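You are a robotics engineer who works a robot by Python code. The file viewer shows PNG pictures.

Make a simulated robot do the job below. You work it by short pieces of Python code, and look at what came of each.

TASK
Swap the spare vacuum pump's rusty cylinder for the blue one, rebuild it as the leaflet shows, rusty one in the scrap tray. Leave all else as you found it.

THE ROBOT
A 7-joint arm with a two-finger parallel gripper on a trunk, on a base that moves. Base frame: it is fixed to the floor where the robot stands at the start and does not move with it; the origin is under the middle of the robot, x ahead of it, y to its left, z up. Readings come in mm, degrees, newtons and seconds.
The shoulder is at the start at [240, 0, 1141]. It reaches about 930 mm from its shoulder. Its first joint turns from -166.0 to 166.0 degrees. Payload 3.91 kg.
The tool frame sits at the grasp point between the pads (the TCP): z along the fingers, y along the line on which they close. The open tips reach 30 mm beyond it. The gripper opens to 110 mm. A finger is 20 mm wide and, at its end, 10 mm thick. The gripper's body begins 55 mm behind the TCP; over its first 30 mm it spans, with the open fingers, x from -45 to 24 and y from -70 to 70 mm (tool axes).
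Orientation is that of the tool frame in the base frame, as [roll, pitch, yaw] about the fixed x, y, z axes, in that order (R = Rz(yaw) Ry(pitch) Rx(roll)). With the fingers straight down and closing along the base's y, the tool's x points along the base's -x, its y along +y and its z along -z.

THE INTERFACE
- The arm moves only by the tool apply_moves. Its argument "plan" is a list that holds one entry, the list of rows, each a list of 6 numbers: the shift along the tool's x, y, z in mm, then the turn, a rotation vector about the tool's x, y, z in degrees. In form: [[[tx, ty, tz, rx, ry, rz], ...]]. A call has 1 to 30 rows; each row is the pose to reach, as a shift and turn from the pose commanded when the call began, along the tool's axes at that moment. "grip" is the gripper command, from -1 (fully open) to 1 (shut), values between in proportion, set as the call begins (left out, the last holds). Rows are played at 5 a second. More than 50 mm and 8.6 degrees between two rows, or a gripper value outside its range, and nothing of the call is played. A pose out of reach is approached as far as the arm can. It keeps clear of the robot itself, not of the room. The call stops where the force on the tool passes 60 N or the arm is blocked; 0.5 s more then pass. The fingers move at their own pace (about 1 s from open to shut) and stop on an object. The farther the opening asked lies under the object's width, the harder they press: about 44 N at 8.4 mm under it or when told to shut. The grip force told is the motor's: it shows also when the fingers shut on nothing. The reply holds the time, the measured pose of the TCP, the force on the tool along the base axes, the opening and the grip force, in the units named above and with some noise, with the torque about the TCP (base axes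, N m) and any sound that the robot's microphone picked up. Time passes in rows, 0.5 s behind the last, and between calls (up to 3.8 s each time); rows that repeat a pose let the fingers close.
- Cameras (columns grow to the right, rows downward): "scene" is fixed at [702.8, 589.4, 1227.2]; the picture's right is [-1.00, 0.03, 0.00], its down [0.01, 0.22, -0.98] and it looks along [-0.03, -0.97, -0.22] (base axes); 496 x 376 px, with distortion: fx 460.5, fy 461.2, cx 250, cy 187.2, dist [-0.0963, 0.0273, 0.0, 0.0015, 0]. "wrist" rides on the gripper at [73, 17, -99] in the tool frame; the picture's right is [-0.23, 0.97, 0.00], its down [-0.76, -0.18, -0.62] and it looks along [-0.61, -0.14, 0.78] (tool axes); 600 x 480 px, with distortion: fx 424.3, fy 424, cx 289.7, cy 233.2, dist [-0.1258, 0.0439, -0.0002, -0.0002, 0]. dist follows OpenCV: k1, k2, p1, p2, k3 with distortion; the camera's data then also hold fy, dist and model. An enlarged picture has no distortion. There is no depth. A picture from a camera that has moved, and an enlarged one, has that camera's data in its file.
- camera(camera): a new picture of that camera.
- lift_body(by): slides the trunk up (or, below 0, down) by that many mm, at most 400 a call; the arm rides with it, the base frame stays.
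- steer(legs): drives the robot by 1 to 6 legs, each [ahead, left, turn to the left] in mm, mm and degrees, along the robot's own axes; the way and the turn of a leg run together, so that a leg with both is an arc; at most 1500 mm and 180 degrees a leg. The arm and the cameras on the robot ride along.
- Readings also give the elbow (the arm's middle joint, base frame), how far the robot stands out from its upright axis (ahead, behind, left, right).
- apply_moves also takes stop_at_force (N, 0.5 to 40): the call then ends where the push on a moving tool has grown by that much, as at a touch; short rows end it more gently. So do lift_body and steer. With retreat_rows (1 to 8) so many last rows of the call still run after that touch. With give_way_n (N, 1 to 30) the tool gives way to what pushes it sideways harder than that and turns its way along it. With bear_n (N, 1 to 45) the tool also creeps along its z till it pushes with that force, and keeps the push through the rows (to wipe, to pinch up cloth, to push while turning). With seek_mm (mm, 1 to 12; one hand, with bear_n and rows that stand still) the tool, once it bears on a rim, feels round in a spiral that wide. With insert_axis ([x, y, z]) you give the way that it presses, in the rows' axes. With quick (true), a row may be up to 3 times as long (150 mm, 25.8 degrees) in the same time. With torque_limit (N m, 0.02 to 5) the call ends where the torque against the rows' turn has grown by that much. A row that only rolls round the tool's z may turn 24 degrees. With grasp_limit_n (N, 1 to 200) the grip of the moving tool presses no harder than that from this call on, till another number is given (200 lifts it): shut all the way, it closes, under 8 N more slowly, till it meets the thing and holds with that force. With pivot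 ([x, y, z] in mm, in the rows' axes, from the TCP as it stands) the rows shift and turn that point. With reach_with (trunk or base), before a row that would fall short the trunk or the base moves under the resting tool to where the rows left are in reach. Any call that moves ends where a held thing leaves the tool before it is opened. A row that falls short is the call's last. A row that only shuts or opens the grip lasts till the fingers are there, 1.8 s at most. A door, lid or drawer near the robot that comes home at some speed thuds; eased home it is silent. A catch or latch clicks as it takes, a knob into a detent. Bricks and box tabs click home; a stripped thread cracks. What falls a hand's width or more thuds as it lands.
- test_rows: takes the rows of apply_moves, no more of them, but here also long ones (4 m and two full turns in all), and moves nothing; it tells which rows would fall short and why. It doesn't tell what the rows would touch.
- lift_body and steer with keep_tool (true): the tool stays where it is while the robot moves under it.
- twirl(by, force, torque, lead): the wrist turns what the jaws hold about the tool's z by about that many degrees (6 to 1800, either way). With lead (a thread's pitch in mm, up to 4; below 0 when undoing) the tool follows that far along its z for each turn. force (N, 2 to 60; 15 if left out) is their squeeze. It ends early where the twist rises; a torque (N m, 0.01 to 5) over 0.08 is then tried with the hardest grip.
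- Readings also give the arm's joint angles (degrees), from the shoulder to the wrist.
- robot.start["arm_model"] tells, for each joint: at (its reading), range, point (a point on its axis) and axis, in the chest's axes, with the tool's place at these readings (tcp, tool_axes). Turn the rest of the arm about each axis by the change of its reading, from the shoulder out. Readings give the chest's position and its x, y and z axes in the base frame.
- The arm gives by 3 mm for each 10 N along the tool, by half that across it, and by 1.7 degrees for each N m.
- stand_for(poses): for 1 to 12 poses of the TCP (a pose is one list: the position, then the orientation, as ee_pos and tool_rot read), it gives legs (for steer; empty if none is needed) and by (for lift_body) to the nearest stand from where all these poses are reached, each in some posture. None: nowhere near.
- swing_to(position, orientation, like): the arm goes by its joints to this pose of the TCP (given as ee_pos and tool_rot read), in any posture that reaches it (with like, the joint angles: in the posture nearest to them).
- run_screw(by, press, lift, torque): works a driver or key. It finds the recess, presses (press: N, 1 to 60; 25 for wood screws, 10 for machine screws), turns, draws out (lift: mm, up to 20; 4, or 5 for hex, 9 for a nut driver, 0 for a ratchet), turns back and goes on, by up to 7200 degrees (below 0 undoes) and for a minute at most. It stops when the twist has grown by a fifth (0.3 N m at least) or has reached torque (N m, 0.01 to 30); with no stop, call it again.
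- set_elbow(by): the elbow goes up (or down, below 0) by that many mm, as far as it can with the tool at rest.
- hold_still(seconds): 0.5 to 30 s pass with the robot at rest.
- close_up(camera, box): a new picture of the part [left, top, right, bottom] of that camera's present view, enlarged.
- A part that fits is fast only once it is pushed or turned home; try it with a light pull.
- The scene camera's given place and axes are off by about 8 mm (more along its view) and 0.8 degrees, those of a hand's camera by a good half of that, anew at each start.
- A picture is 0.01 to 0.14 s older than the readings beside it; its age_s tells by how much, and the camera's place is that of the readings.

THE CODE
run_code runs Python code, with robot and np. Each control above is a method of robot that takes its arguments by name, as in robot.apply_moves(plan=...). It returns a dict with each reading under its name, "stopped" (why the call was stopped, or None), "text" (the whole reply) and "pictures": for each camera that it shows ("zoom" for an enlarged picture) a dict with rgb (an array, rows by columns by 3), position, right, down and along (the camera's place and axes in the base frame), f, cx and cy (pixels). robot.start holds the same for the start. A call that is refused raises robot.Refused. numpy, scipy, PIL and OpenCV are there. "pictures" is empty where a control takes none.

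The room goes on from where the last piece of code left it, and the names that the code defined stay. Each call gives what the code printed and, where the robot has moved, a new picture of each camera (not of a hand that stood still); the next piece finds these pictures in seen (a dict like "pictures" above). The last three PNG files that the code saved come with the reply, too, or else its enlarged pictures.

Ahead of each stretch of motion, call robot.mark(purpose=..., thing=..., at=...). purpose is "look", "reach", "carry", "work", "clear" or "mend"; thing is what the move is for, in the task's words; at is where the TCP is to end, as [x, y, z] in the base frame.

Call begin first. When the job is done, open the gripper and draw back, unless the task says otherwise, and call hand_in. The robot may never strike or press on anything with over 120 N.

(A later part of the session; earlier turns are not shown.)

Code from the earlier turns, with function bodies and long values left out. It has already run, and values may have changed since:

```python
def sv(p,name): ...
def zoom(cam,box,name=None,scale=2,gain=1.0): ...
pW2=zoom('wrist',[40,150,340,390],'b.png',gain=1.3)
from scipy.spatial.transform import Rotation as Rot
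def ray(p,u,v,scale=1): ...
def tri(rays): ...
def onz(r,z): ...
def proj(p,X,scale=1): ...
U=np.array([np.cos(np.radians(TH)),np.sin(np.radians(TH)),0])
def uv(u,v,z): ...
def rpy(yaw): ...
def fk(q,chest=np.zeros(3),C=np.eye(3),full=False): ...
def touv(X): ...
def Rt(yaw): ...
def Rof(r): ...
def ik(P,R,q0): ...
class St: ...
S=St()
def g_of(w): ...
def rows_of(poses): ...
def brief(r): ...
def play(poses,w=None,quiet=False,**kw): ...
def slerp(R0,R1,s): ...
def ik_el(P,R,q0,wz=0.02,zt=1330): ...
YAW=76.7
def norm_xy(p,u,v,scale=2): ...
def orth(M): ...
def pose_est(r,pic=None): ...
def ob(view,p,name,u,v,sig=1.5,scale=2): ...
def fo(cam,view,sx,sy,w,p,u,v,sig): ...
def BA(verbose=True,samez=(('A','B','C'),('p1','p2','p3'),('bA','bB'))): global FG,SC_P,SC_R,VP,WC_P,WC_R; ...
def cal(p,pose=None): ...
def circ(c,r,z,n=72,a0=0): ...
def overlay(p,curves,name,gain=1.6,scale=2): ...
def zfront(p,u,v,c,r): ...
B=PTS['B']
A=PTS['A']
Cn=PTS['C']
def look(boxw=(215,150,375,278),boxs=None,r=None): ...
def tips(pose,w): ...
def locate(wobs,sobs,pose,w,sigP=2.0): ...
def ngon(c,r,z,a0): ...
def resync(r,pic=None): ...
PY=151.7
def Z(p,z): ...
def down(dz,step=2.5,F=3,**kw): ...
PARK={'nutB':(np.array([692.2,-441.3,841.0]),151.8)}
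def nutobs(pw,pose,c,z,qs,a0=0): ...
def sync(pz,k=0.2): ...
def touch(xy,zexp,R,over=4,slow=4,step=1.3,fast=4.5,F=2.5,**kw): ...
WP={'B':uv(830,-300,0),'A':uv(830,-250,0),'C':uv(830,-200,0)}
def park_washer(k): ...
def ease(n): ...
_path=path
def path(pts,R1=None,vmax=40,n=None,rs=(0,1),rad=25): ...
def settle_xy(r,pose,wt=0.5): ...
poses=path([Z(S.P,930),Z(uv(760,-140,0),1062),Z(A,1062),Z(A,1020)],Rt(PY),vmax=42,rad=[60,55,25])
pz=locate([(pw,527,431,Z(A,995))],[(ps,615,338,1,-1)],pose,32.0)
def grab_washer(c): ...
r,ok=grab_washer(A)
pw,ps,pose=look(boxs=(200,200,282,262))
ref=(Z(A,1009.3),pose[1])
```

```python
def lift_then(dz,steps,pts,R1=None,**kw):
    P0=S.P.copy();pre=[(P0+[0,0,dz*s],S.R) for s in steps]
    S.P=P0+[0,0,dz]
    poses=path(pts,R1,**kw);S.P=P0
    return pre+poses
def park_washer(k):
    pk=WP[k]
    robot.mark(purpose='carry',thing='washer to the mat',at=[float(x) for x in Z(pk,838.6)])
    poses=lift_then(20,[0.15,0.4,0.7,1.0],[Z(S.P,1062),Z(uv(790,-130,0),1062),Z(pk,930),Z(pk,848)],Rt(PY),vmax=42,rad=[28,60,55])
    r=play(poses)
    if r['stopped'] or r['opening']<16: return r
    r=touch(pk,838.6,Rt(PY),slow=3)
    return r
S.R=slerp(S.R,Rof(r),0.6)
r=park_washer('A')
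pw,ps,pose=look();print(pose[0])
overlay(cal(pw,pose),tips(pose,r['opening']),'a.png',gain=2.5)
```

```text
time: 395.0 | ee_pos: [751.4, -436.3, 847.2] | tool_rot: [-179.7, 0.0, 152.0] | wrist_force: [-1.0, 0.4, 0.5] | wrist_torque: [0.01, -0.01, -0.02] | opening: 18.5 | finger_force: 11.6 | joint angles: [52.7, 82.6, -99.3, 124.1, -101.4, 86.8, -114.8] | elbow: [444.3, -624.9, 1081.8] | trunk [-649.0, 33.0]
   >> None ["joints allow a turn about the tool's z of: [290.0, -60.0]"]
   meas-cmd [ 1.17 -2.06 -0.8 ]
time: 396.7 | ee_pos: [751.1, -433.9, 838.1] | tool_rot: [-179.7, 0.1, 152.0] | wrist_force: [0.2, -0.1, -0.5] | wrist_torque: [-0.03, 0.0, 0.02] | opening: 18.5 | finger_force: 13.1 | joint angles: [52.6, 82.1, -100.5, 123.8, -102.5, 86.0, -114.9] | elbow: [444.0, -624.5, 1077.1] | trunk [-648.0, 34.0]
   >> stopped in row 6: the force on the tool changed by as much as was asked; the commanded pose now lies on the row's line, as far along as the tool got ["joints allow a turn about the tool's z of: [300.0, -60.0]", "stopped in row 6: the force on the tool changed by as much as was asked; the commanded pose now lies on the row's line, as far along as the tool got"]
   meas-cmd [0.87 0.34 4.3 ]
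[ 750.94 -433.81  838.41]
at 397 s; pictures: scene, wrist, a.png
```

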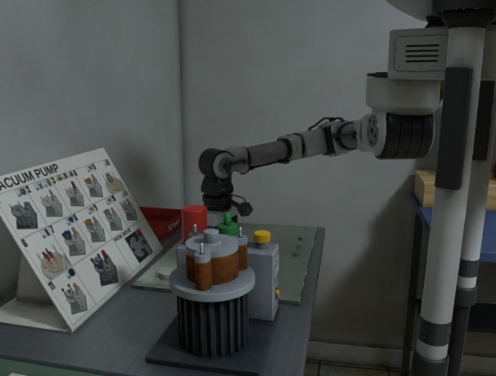

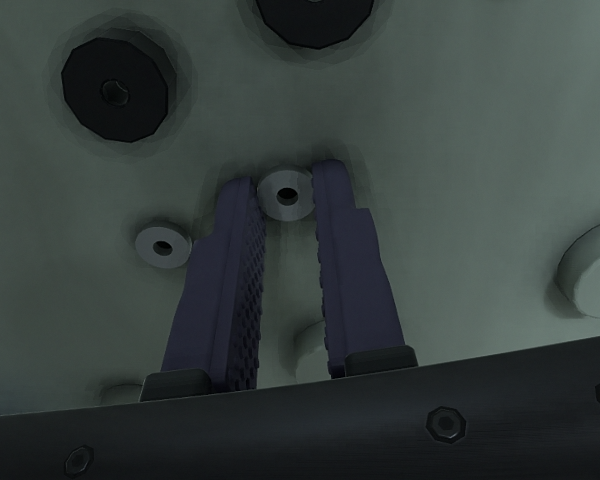

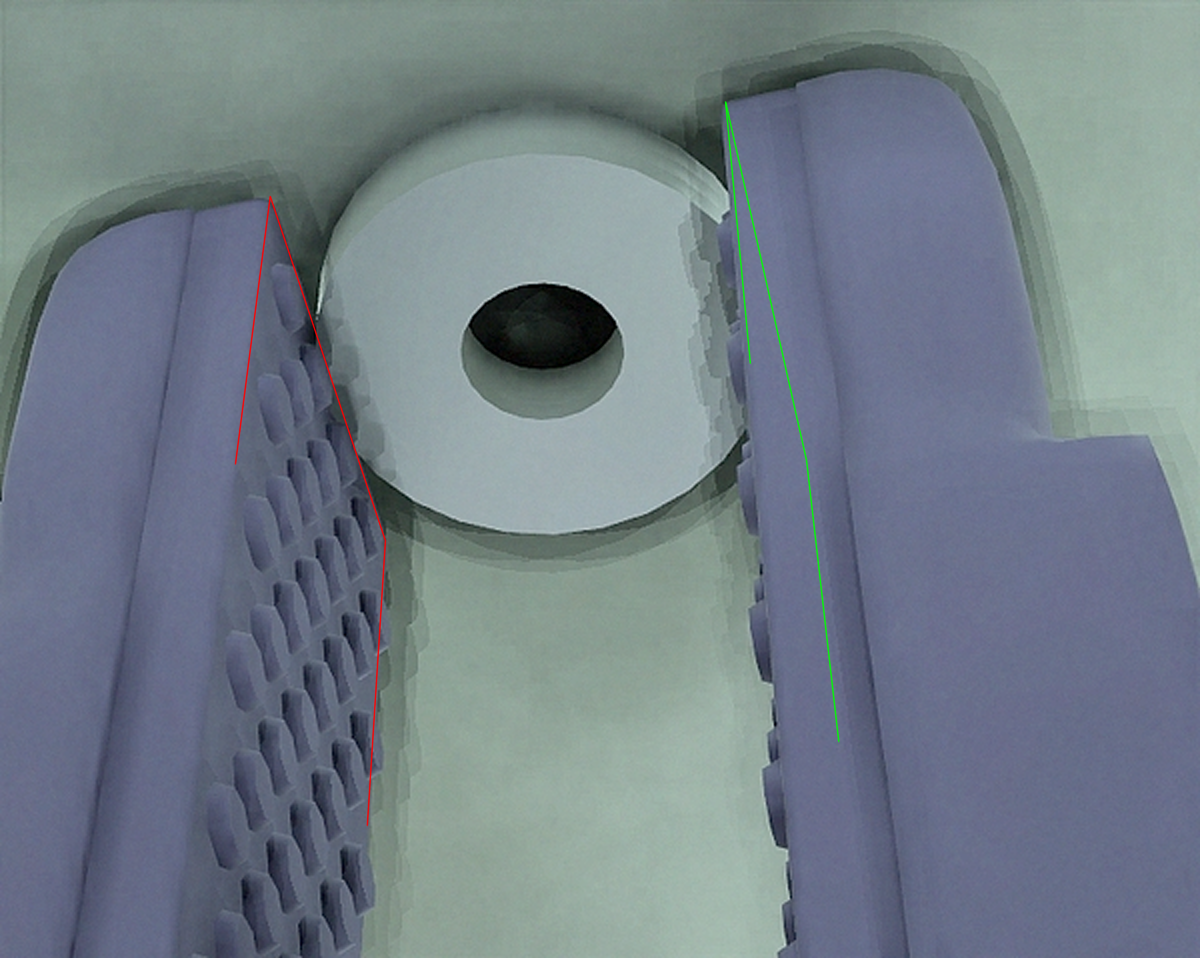

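```python
def settle_xy(r,pose,wt=0.5):
    S.P=wt*pose[0]+(1-wt)*np.array([S.P[0],S.P[1],pose[0][2]]);S.R=slerp(S.R,Rof(r),0.6)
def sync(pz,k=0.3):
    S.P=pz[0]+k*(S.P-pz[0]);S.R=slerp(S.R,pz[1],0.5)
settle_xy(r,pose)
PARK['wA']=(pose[0].copy(),152.0)
robot.mark(purpose='clear',thing='second washer',at=[float(x) for x in Z(S.P,870)])
r=play([(S.P,S.R)],w=32,quiet=True)
robot.mark(purpose='reach',thing='third washer',at=[float(x) for x in Z(Cn,1009)])
poses=path([Z(S.P,930),Z(uv(805,-140,0),1062),Z(Cn,1062),Z(Cn,1020)],Rt(PY),vmax=42,rad=[60,55,25])
print(len(poses));r=play(poses)
pw,ps,pose=look(boxs=(155,195,237,257));print(pose[0])
overlay(cal(pw,pose),[circ(Cn,10,982.3),circ(Cn,1.7,995)]+tips(pose,r['opening']),'a.png')
overlay(cal(ps),[circ(Cn,10,982.3),circ(Cn,1.7,995)]+tips(pose,r['opening']),'b.png')
```

```text
15
time: 401.0 | ee_pos: [776.4, -134.9, 1020.4] | tool_rot: [179.8, -0.1, 151.5] | wrist_force: [-0.3, 0.2, -0.2] | wrist_torque: [0.01, -0.01, -0.01] | opening: 32.4 | finger_force: 0.0 | joint angles: [8.1, 103.9, -82.3, 121.4, -74.1, 89.1, -72.6] | elbow: [673.9, -480.8, 1220.3] | trunk [-648.0, 34.0]
   >> None ["joints allow a turn about the tool's z of: [250.0, -100.0]"]
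   meas-cmd [ 1.38 -1.12  0.4 ]
[ 777.23 -134.74 1019.96]
at 401 s; pictures: scene, wrist, a.png, b.png
```

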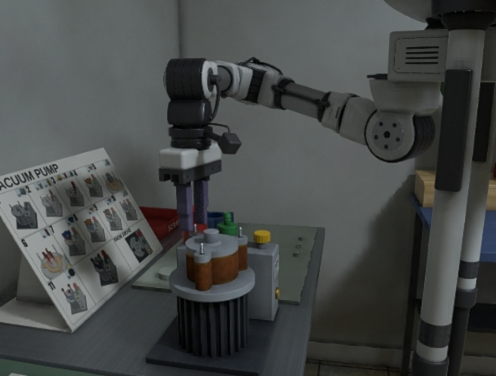

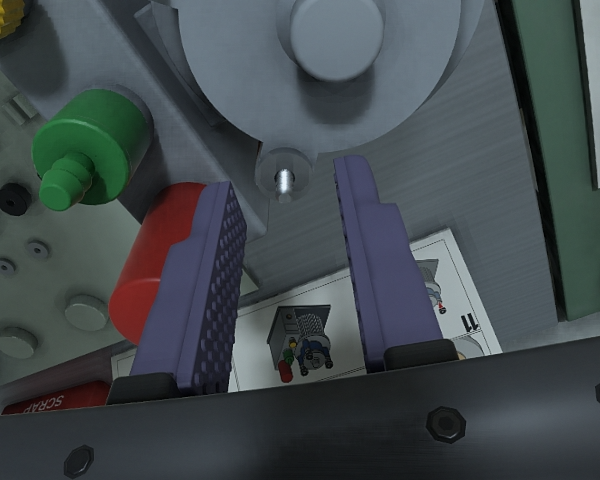

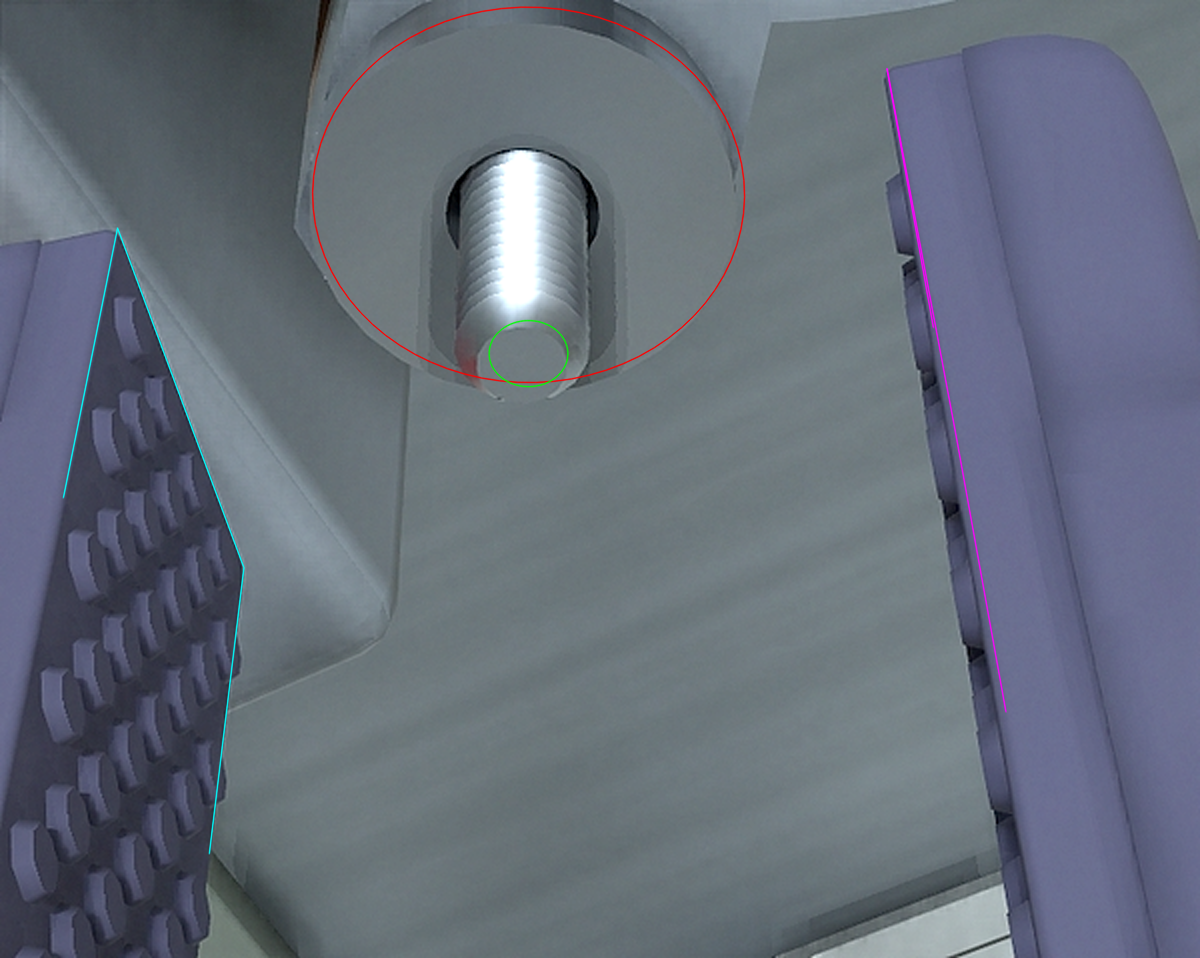

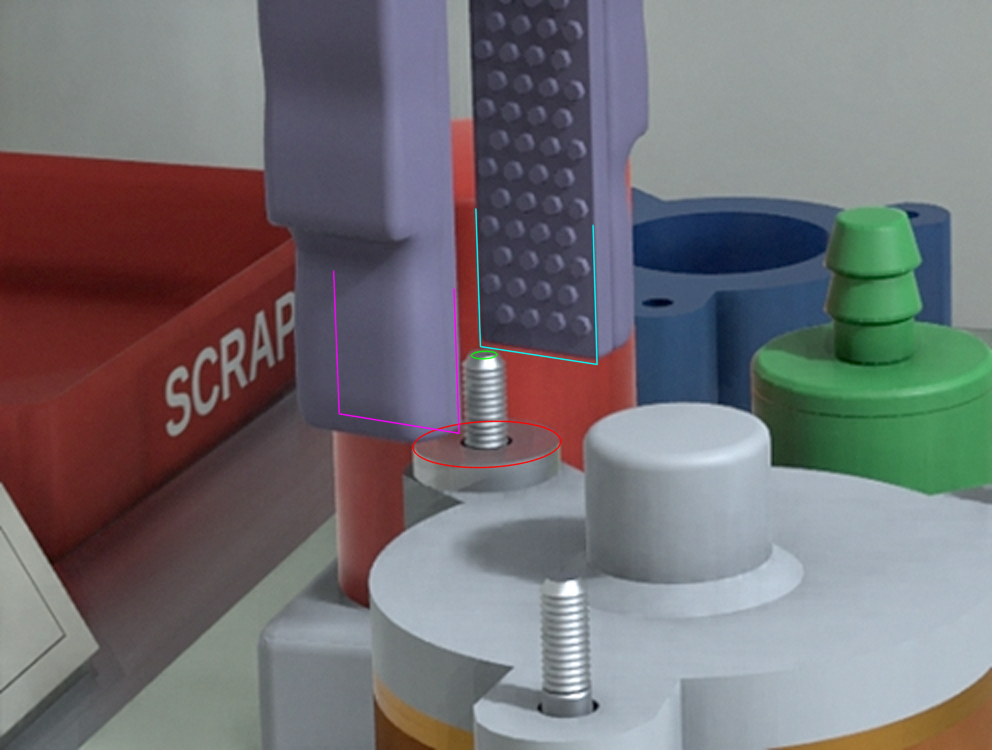

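```python
pz=locate([(pw,522,366,Z(Cn,995))],[(ps,598,359,1,-1),(ps,481,341,-1,-1)],pose,32.2)
print(pz[0],pz[0]-S.P,Rot.from_matrix(pz[1]).as_euler('xyz',degrees=True))
sync(pz)
r,ok=grab_washer(Cn)
pw,ps,pose=look(boxs=(155,195,237,257));print(pose[0],ok)
ref=(Z(Cn,1009.3),pose[1])
overlay(cal(pw,ref),[circ(Cn,10,982.3),circ(Cn,1.7,995)],'a.png')
```

```text
resid [-0.49 -0.86  0.87  0.49  0.94  0.57]
[ 776.65 -133.78 1020.8 ] [1.63 0.01 0.8 ] [179.85  -0.18 151.56]
time: 403.0 | ee_pos: [775.9, -136.6, 1008.6] | tool_rot: [179.8, -0.1, 151.5] | wrist_force: [-0.6, 0.5, 0.3] | wrist_torque: [0.0, 0.05, -0.02] | opening: 28.6 | finger_force: 0.1 | joint angles: [8.3, 103.1, -83.6, 122.3, -75.4, 88.2, -72.2] | elbow: [674.7, -481.7, 1216.6] | trunk [-645.0, 37.0]
   >> stopped in row 8: the force on the tool changed by as much as was asked; the commanded pose now lies on the row's line, as far along as the tool got ["joints allow a turn about the tool's z of: [250.0, -100.0]", "stopped in row 8: the force on the tool changed by as much as was asked; the commanded pose now lies on the row's line, as far along as the tool got"]
   meas-cmd [ 0.88 -2.82  5.  ]
time: 405.1 | ee_pos: [774.4, -135.3, 1009.7] | tool_rot: [179.6, -0.2, 151.5] | wrist_force: [0.4, 2.6, 2.2] | wrist_torque: [0.08, -0.03, -0.01] | opening: 17.9 | finger_force: 12.7 | joint angles: [8.5, 103.1, -83.4, 122.3, -75.4, 88.0, -72.4] | elbow: [673.4, -485.9, 1217.3] | trunk [-645.0, 37.0]
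   >> None ['mean force: [0.29, 2.74, 2.34]', "joints allow a turn about the tool's z of: [250.0, -100.0]"]
   meas-cmd [-0.62 -1.52  0.4 ]
[ 774.83 -135.05 1010.16] True
at 405 s; pictures: scene, wrist, a.png
```

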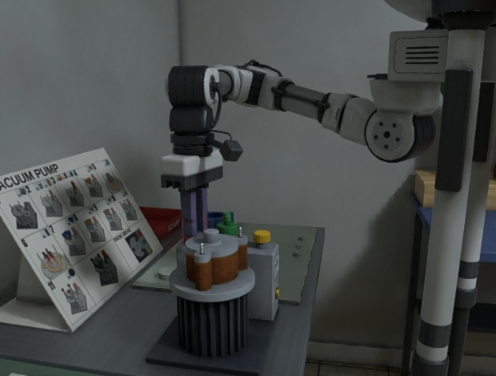

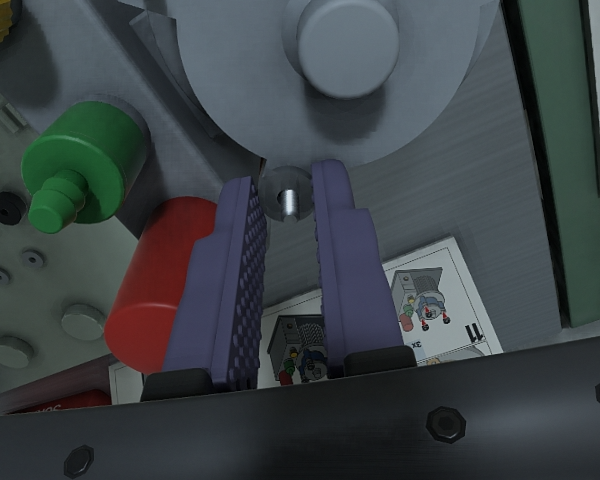

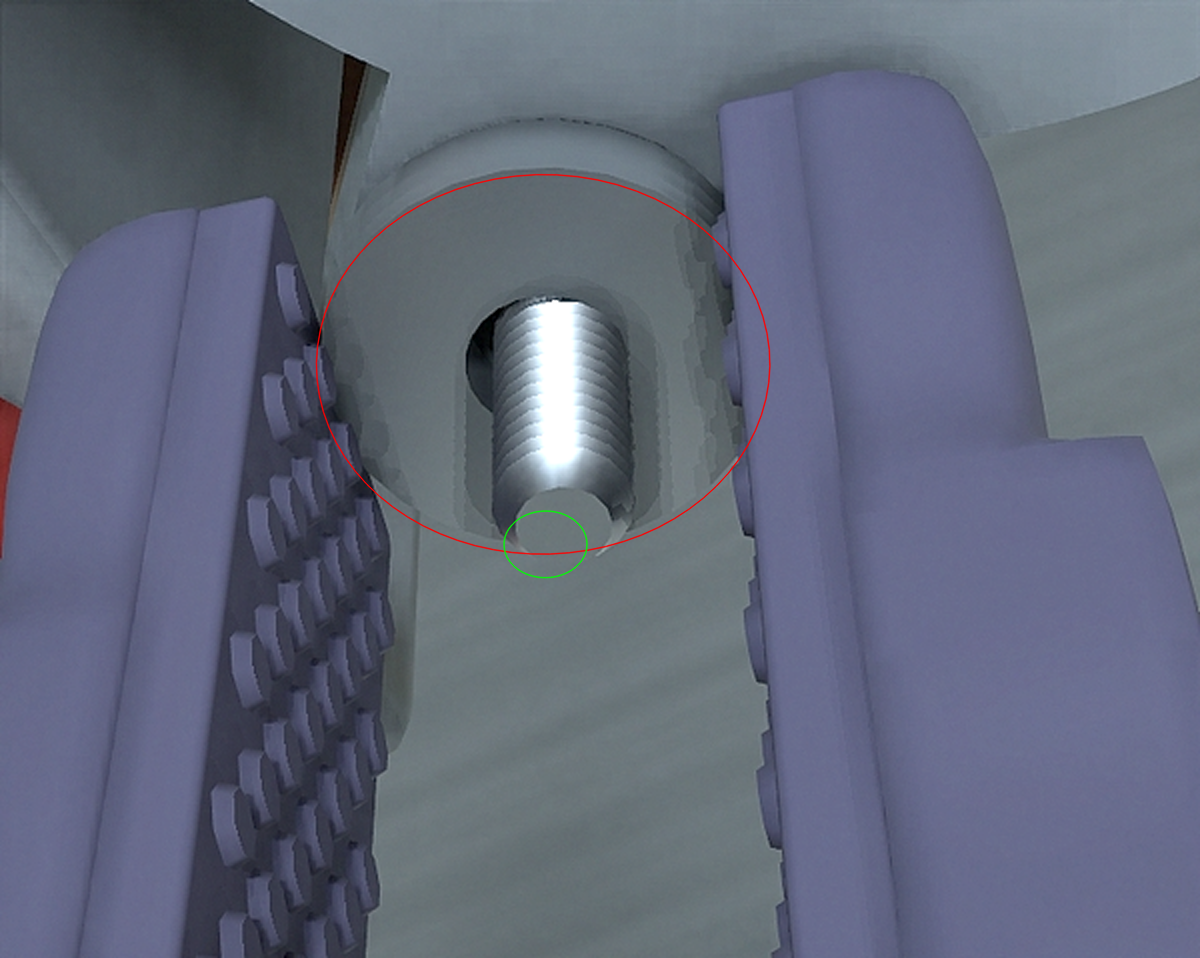

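```python
S.P=S.P+[-0.3,-1.3,0.3];S.R=slerp(S.R,Rof(r),0.5)
pk=WP['C']
robot.mark(purpose='carry',thing='third washer to the mat',at=[float(x) for x in Z(pk,838.6)])
P0=S.P.copy();pre=[(Z(Cn,P0[2]+dz),S.R) for dz in (0.5,3,8,14,20)]
S.P=pre[-1][0];poses=pre+path([Z(Cn,1062),Z(uv(815,-130,0),1062),Z(pk,930),Z(pk,848)],Rt(PY),vmax=42,rad=[28,60,55]);S.P=P0
r=play(poses)
if not r['stopped'] and r['opening']>16: r=touch(pk,838.6,Rt(PY),slow=3)
pw,ps,pose=look();print(pose[0])
overlay(cal(pw,pose),tips(pose,r['opening']),'a.png',gain=2.5)
ps=zoom('scene',[172,215,256,279],'b.png',gain=1.6)
```

```text
time: 409.3 | ee_pos: [761.2, -386.2, 848.7] | tool_rot: [-180.0, 0.0, 151.6] | wrist_force: [-0.7, -0.6, -0.2] | wrist_torque: [-0.03, -0.02, 0.0] | opening: 17.9 | finger_force: 12.5 | joint angles: [46.1, 85.0, -100.1, 125.7, -100.0, 84.8, -106.3] | elbow: [485.3, -618.8, 1091.7] | trunk [-645.0, 37.0]
   >> None ["joints allow a turn about the tool's z of: [290.0, -60.0]"]
   meas-cmd [-0.53 -0.62  0.7 ]
time: 410.9 | ee_pos: [761.3, -385.6, 838.6] | tool_rot: [-180.0, 0.0, 151.6] | wrist_force: [-0.1, 0.0, -0.2] | wrist_torque: [-0.01, -0.02, 0.02] | opening: 17.9 | finger_force: 12.7 | joint angles: [45.9, 84.5, -101.2, 125.4, -101.1, 84.1, -106.2] | elbow: [484.5, -613.6, 1086.8] | trunk [-644.0, 38.0]
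   >> stopped in row 6: the force on the tool changed by as much as was asked; the commanded pose now lies on the row's line, as far along as the tool got ["joints allow a turn about the tool's z of: [290.0, -60.0]", "stopped in row 6: the force on the tool changed by as much as was asked; the commanded pose now lies on the row's line, as far along as the tool got"]
   meas-cmd [-0.43 -0.02  4.8 ]
[ 761.91 -385.19  838.35]
at 411 s; pictures: scene, wrist, a.png, b.png
```

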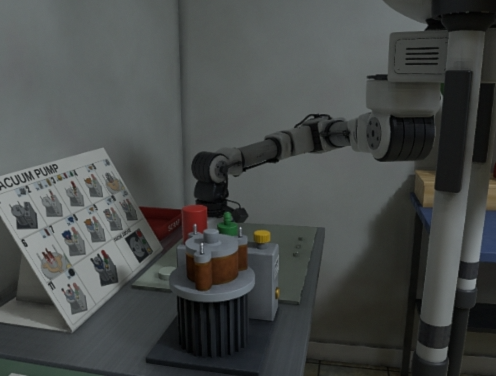

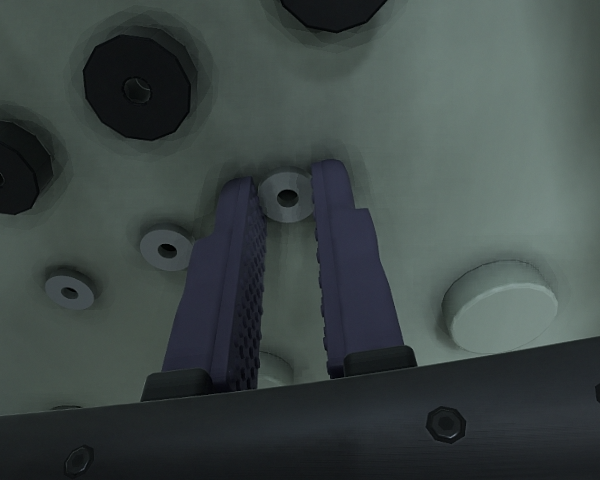

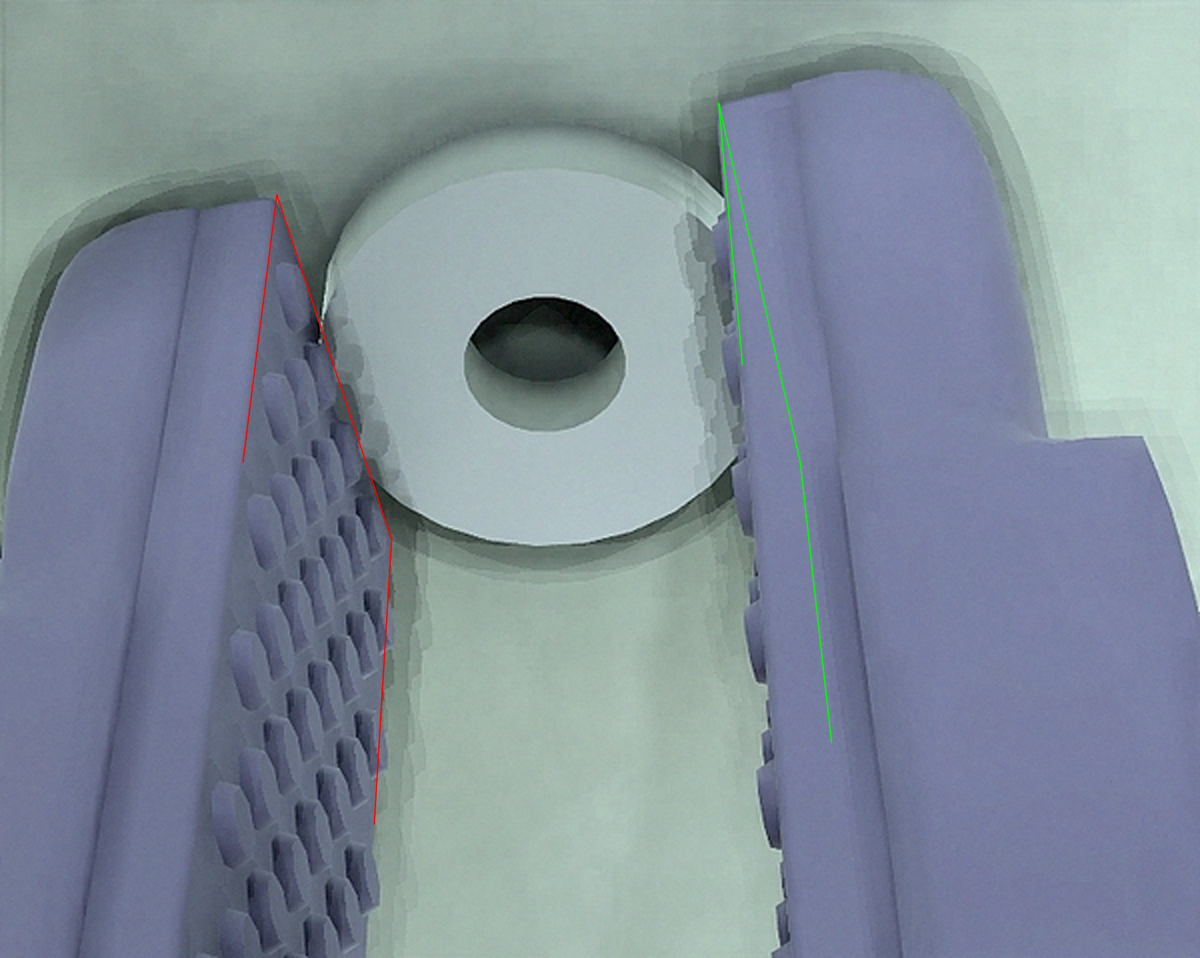

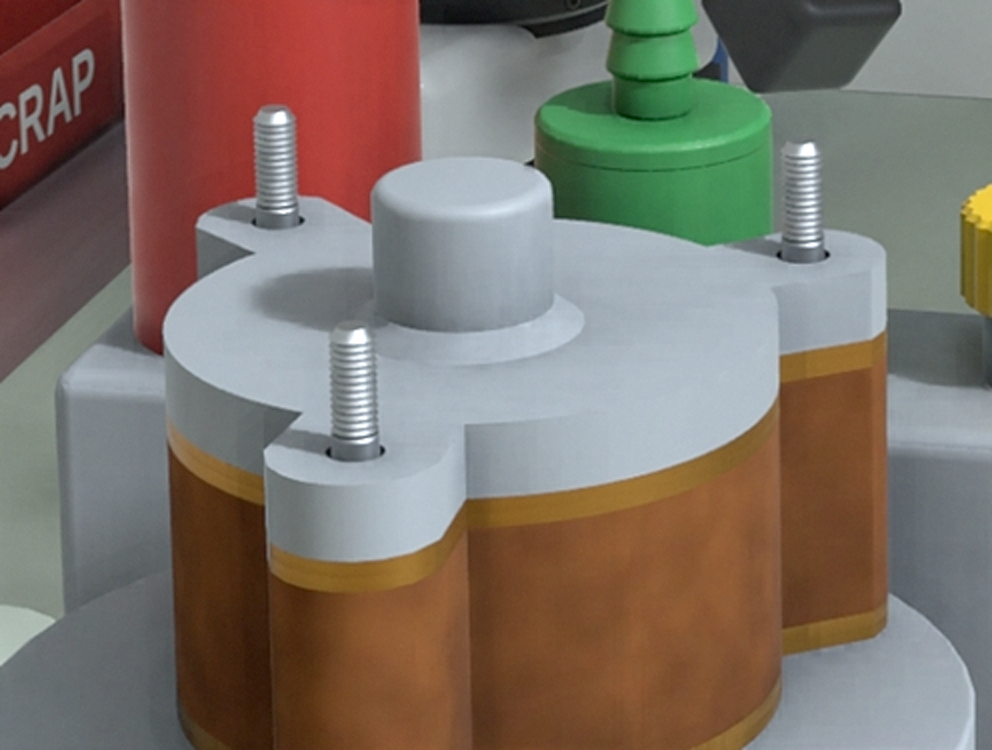

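```python
pP=zoom('wrist',[430,245,580,365],'c.png',gain=2.0);posePP=pose
settle_xy(r,pose)
PARK['wC']=(pose[0].copy(),151.6)
robot.mark(purpose='clear',thing='third washer',at=[float(x) for x in Z(S.P,870)])
r=play([(S.P,S.R)],w=36,quiet=True)
KN=uv(747.05,84.3,998.0)
robot.mark(purpose='reach',thing='pump cover (knob)',at=[float(x) for x in Z(KN,1013)])
poses=path([Z(S.P,930),Z(uv(790,-150,0),1065),Z(KN,1065),Z(KN,1038)],Rt(YAW),vmax=42,rs=(0.1,0.85),rad=[60,55,22])
print(len(poses));r=play(poses)
pw,ps,pose=look(boxw=(110,20,470,308),boxs=(170,195,254,259));print(pose[0])
studs=[circ(c,2,995) for c in (A,B,Cn)]
overlay(cal(pw,pose),studs+[circ(KN,12,997)]+tips(pose,r['opening']),'a.png')
overlay(cal(ps),studs+[circ(KN,12,997)]+tips(pose,r['opening']),'b.png')
```

```text
16
time: 415.3 | ee_pos: [745.3, -89.8, 1038.4] | tool_rot: [-179.8, 0.1, 76.9] | wrist_force: [0.1, 0.2, 0.4] | wrist_torque: [0.02, 0.0, 0.0] | opening: 35.8 | finger_force: 0.0 | joint angles: [1.9, 106.5, -80.0, 122.3, -70.6, 89.4, 9.7] | elbow: [692.7, -444.7, 1237.0] | trunk [-644.0, 38.0]
   >> None ["joints allow a turn about the tool's z of: [170.0, -180.0]"]
   meas-cmd [-1.11  0.02  0.4 ]
[ 746.06  -89.92 1038.79]
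at 415 s; pictures: scene, wrist, c.png, a.png, b.png
```

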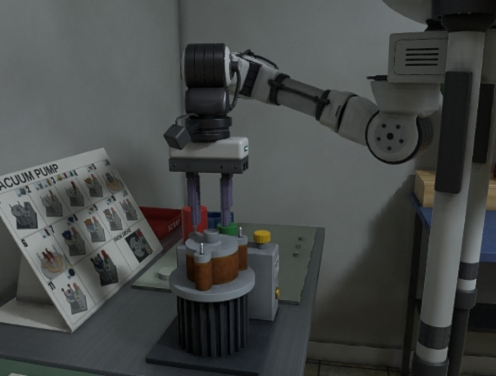

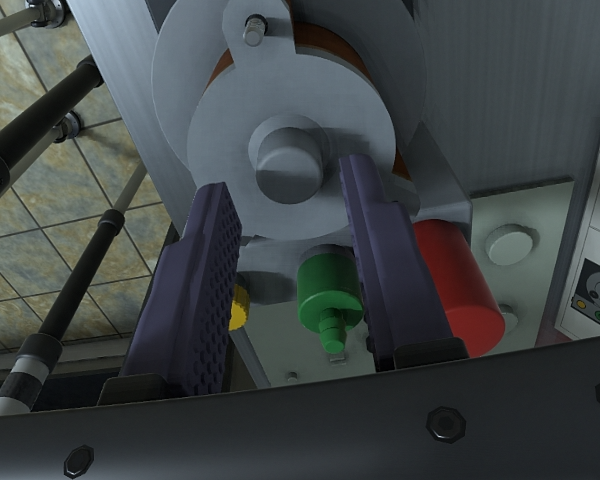

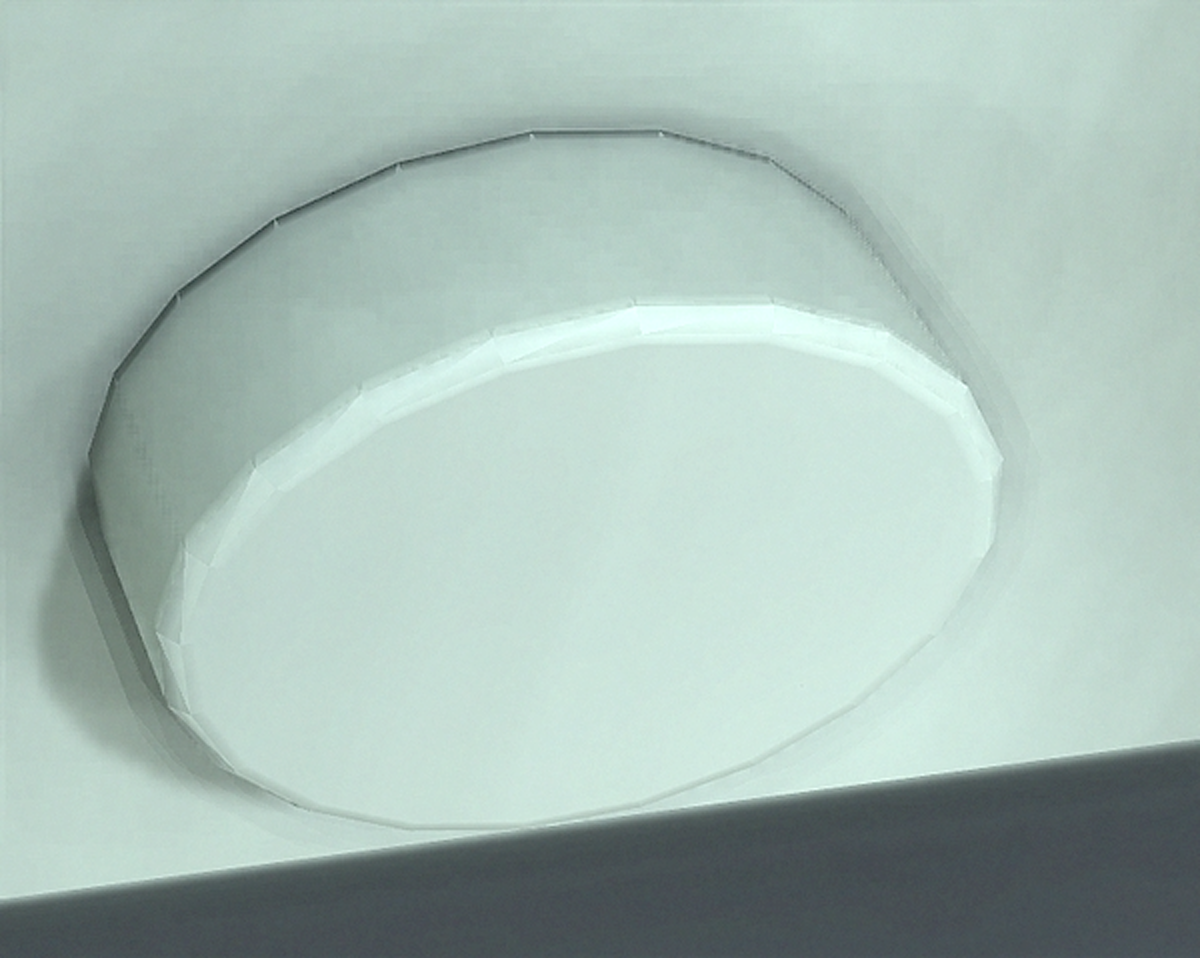

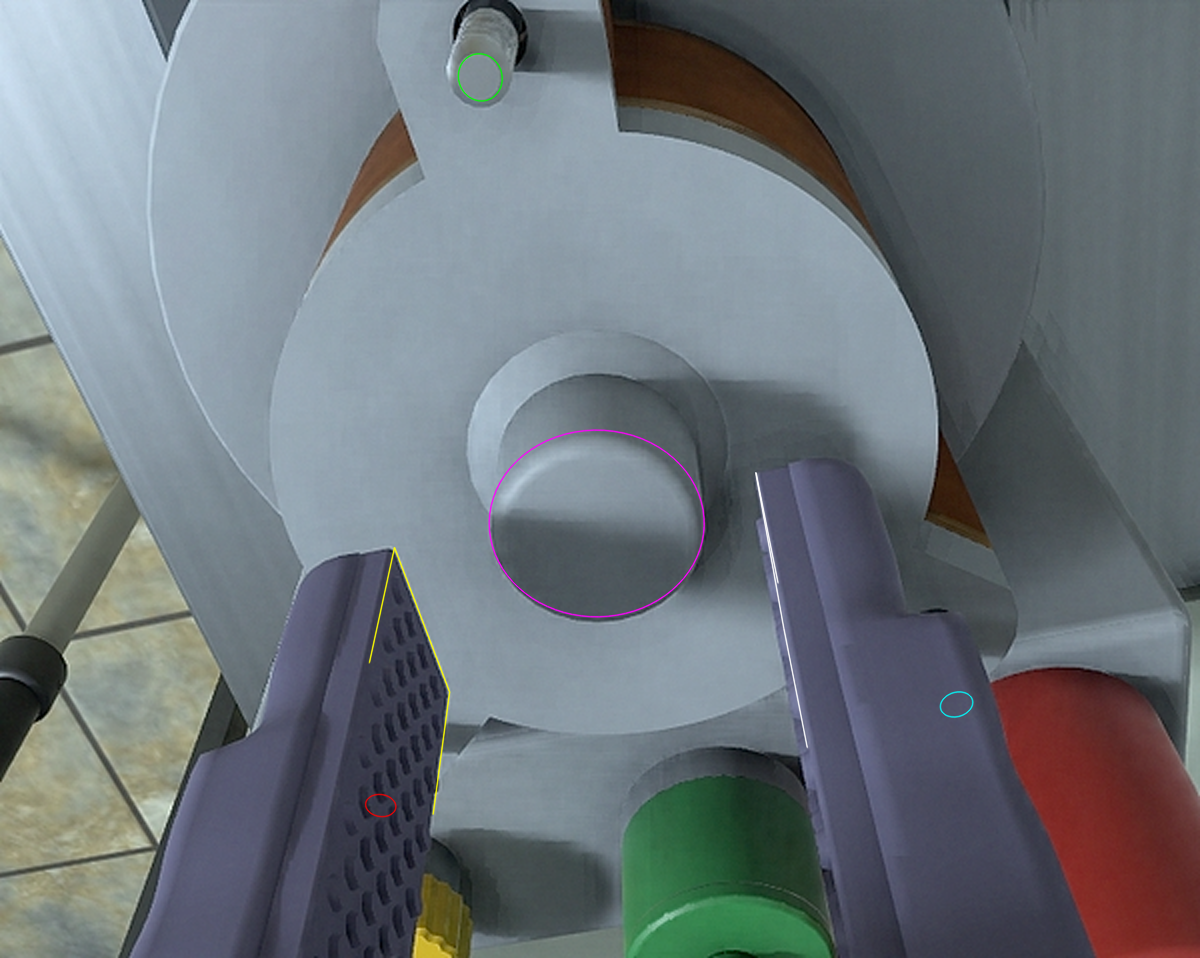

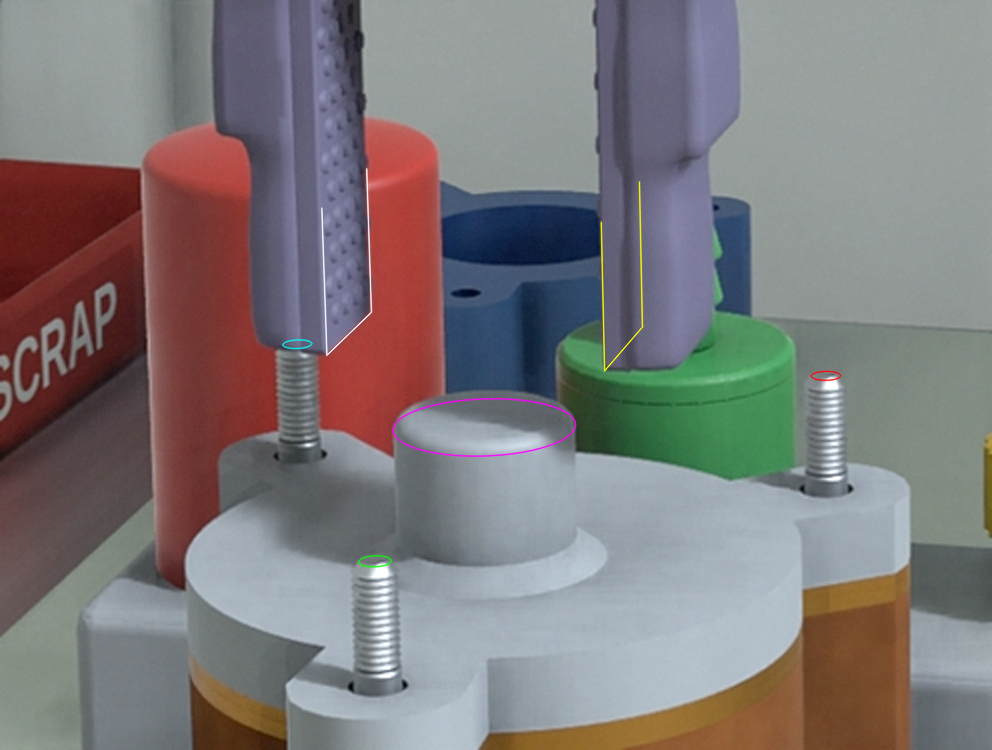

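```python
def fitcircle(P):
    P=np.array(P)[:,:2];M=np.c_[2*P,np.ones(len(P))];s=np.linalg.lstsq(M,(P**2).sum(1),rcond=None)[0]
    return s[:2],np.sqrt(s[2]+s[:2]@s[:2])
cp=cal(pP,posePP)
c,rr=fitcircle([onz(ray(cp,*q,2),807.9) for q in [(90,457),(115,376),(178,295),(276,221),(399,165),(532,131),(661,131),(770,158)]]);print('ped1 base',touv([*c,0]),rr)
for z in (816,818,820):
    c2_,r2=fitcircle([onz(ray(cp,*q,2),z) for q in [(158,635),(186,549),(255,464),(360,388),(493,331),(636,301),(773,301),(884,326),(966,386),(1001,461),(410,829),(296,806),(934,636)]]);print(z,touv([*c2_,0]),r2)
w2=cal(pW2,VP['0'])
for q in [(1011,665),(731,665),(450,665)]: print(touv(onz(ray(w2,*q,2),818)))
sync((np.array([746.05,-89.8,1038.8]),pose[1]))
r=play(path([Z(KN,1013.5)],Rt(YAW),vmax=10),w=32)
r=play([(S.P,S.R)],w=0,grasp_limit_n=200)
pw,ps,pose=look(boxw=(110,0,470,288),boxs=(170,205,254,269));print(pose[0])
overlay(cal(pw,pose),studs+[circ(KN,12,997)],'a.png')
overlay(cal(ps),studs+[circ(KN,12,997)]+tips(pose,r['opening']),'b.png')
```

```text
ped1 base [ 917.35 -147.94    0.  ] 21.88235462484904
816 [ 923.97 -147.39    0.  ] 22.91250193387646
818 [ 921.04 -147.67    0.  ] 22.499594765387794
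820 [ 918.12 -147.96    0.  ] 22.08668759686314
[ 917.35 -147.76  818.  ]
[ 917.2  -267.89  818.  ]
[ 917.06 -388.08  818.  ]
time: 417.5 | ee_pos: [746.1, -90.9, 1012.4] | tool_rot: [-179.8, 0.1, 76.9] | wrist_force: [0.6, 0.4, -0.2] | wrist_torque: [0.02, 0.01, 0.01] | opening: 32.9 | finger_force: 0.1 | joint angles: [1.7, 105.0, -83.2, 123.6, -73.6, 87.3, 10.3] | elbow: [694.9, -447.9, 1226.1] | trunk [-644.0, 38.0]
   >> None ["joints allow a turn about the tool's z of: [160.0, -180.0]"]
   meas-cmd [-0.31 -1.08 -1.1 ]
time: 418.5 | ee_pos: [746.1, -90.9, 1012.4] | tool_rot: [-179.9, 0.1, 76.9] | wrist_force: [0.8, 0.5, 0.0] | wrist_torque: [0.04, -0.09, -0.06] | opening: 22.8 | finger_force: 44.2 | joint angles: [1.7, 105.0, -83.2, 123.6, -73.7, 87.3, 10.4] | elbow: [694.9, -447.9, 1226.1] | trunk [-644.0, 38.0]
   >> None ['mean force: [0.0, 0.36, 0.11]', "joints allow a turn about the tool's z of: [160.0, -180.0]"]
   meas-cmd [-0.31 -1.08 -1.1 ]
[ 746.75  -90.04 1012.63]
at 419 s; pictures: scene, wrist, a.png, b.png
```

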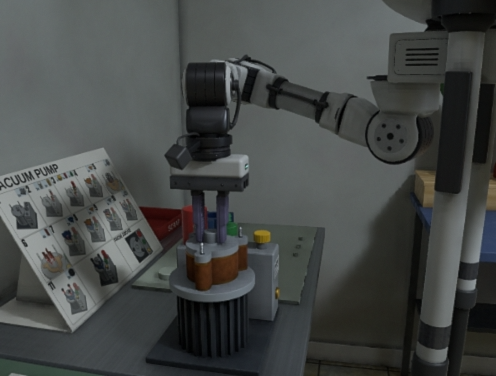

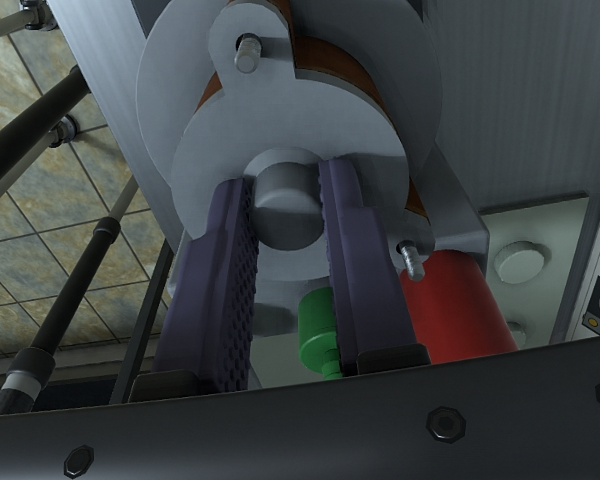

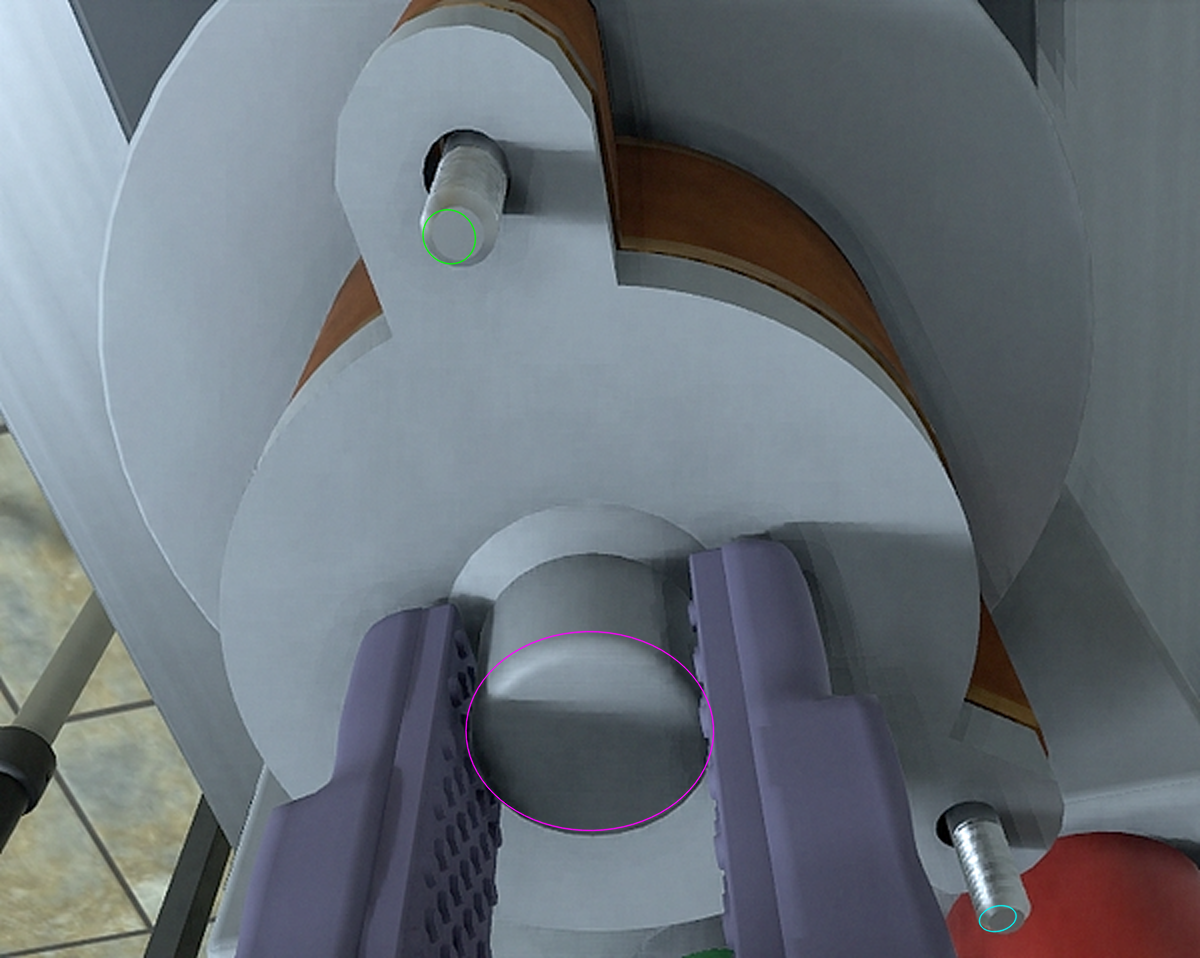

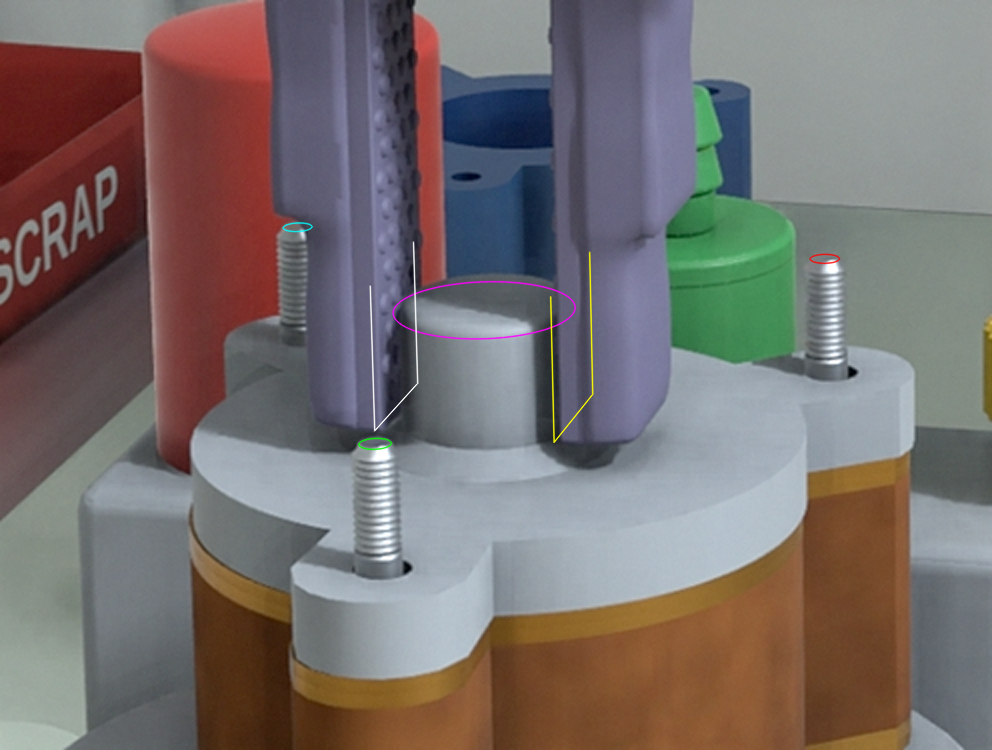

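```python
COVGRIP=dict(pw=pw,pose=pose)
PED1=uv(917.3,-147.9,820);PED2=uv(917.2,-267.9,820);PED3=uv(917.1,-388,820)
robot.mark(purpose='carry',thing='pump cover to a pedestal on the mat',at=[float(x) for x in Z(PED1,864)])
P0=S.P.copy()+0.35*U
r=play([(P0+[0,0,dz],S.R) for dz in (1.5,5,10,15,20,25,30,35)],stop_at_force=15)
pw,ps,pose=look(boxw=(110,0,470,288),boxs=(170,205,254,269));print(pose[0])
overlay(cal(pw,pose),studs,'a.png')
overlay(cal(ps),studs,'b.png')
```

```text
time: 420.5 | ee_pos: [746.0, -90.8, 1048.2] | tool_rot: [-179.8, 0.1, 76.9] | wrist_force: [0.4, -0.2, -1.2] | wrist_torque: [-0.01, -0.01, -0.01] | opening: 22.8 | finger_force: 43.8 | joint angles: [2.0, 107.3, -78.9, 121.7, -69.4, 90.0, 9.3] | elbow: [690.9, -450.9, 1239.6] | trunk [-644.0, 38.0]
   >> None ["joints allow a turn about the tool's z of: [170.0, -180.0]"]
   meas-cmd [-0.75 -0.9  -0.3 ]
[ 746.41  -91.12 1047.89]
at 421 s; pictures: scene, wrist, a.png, b.png
```

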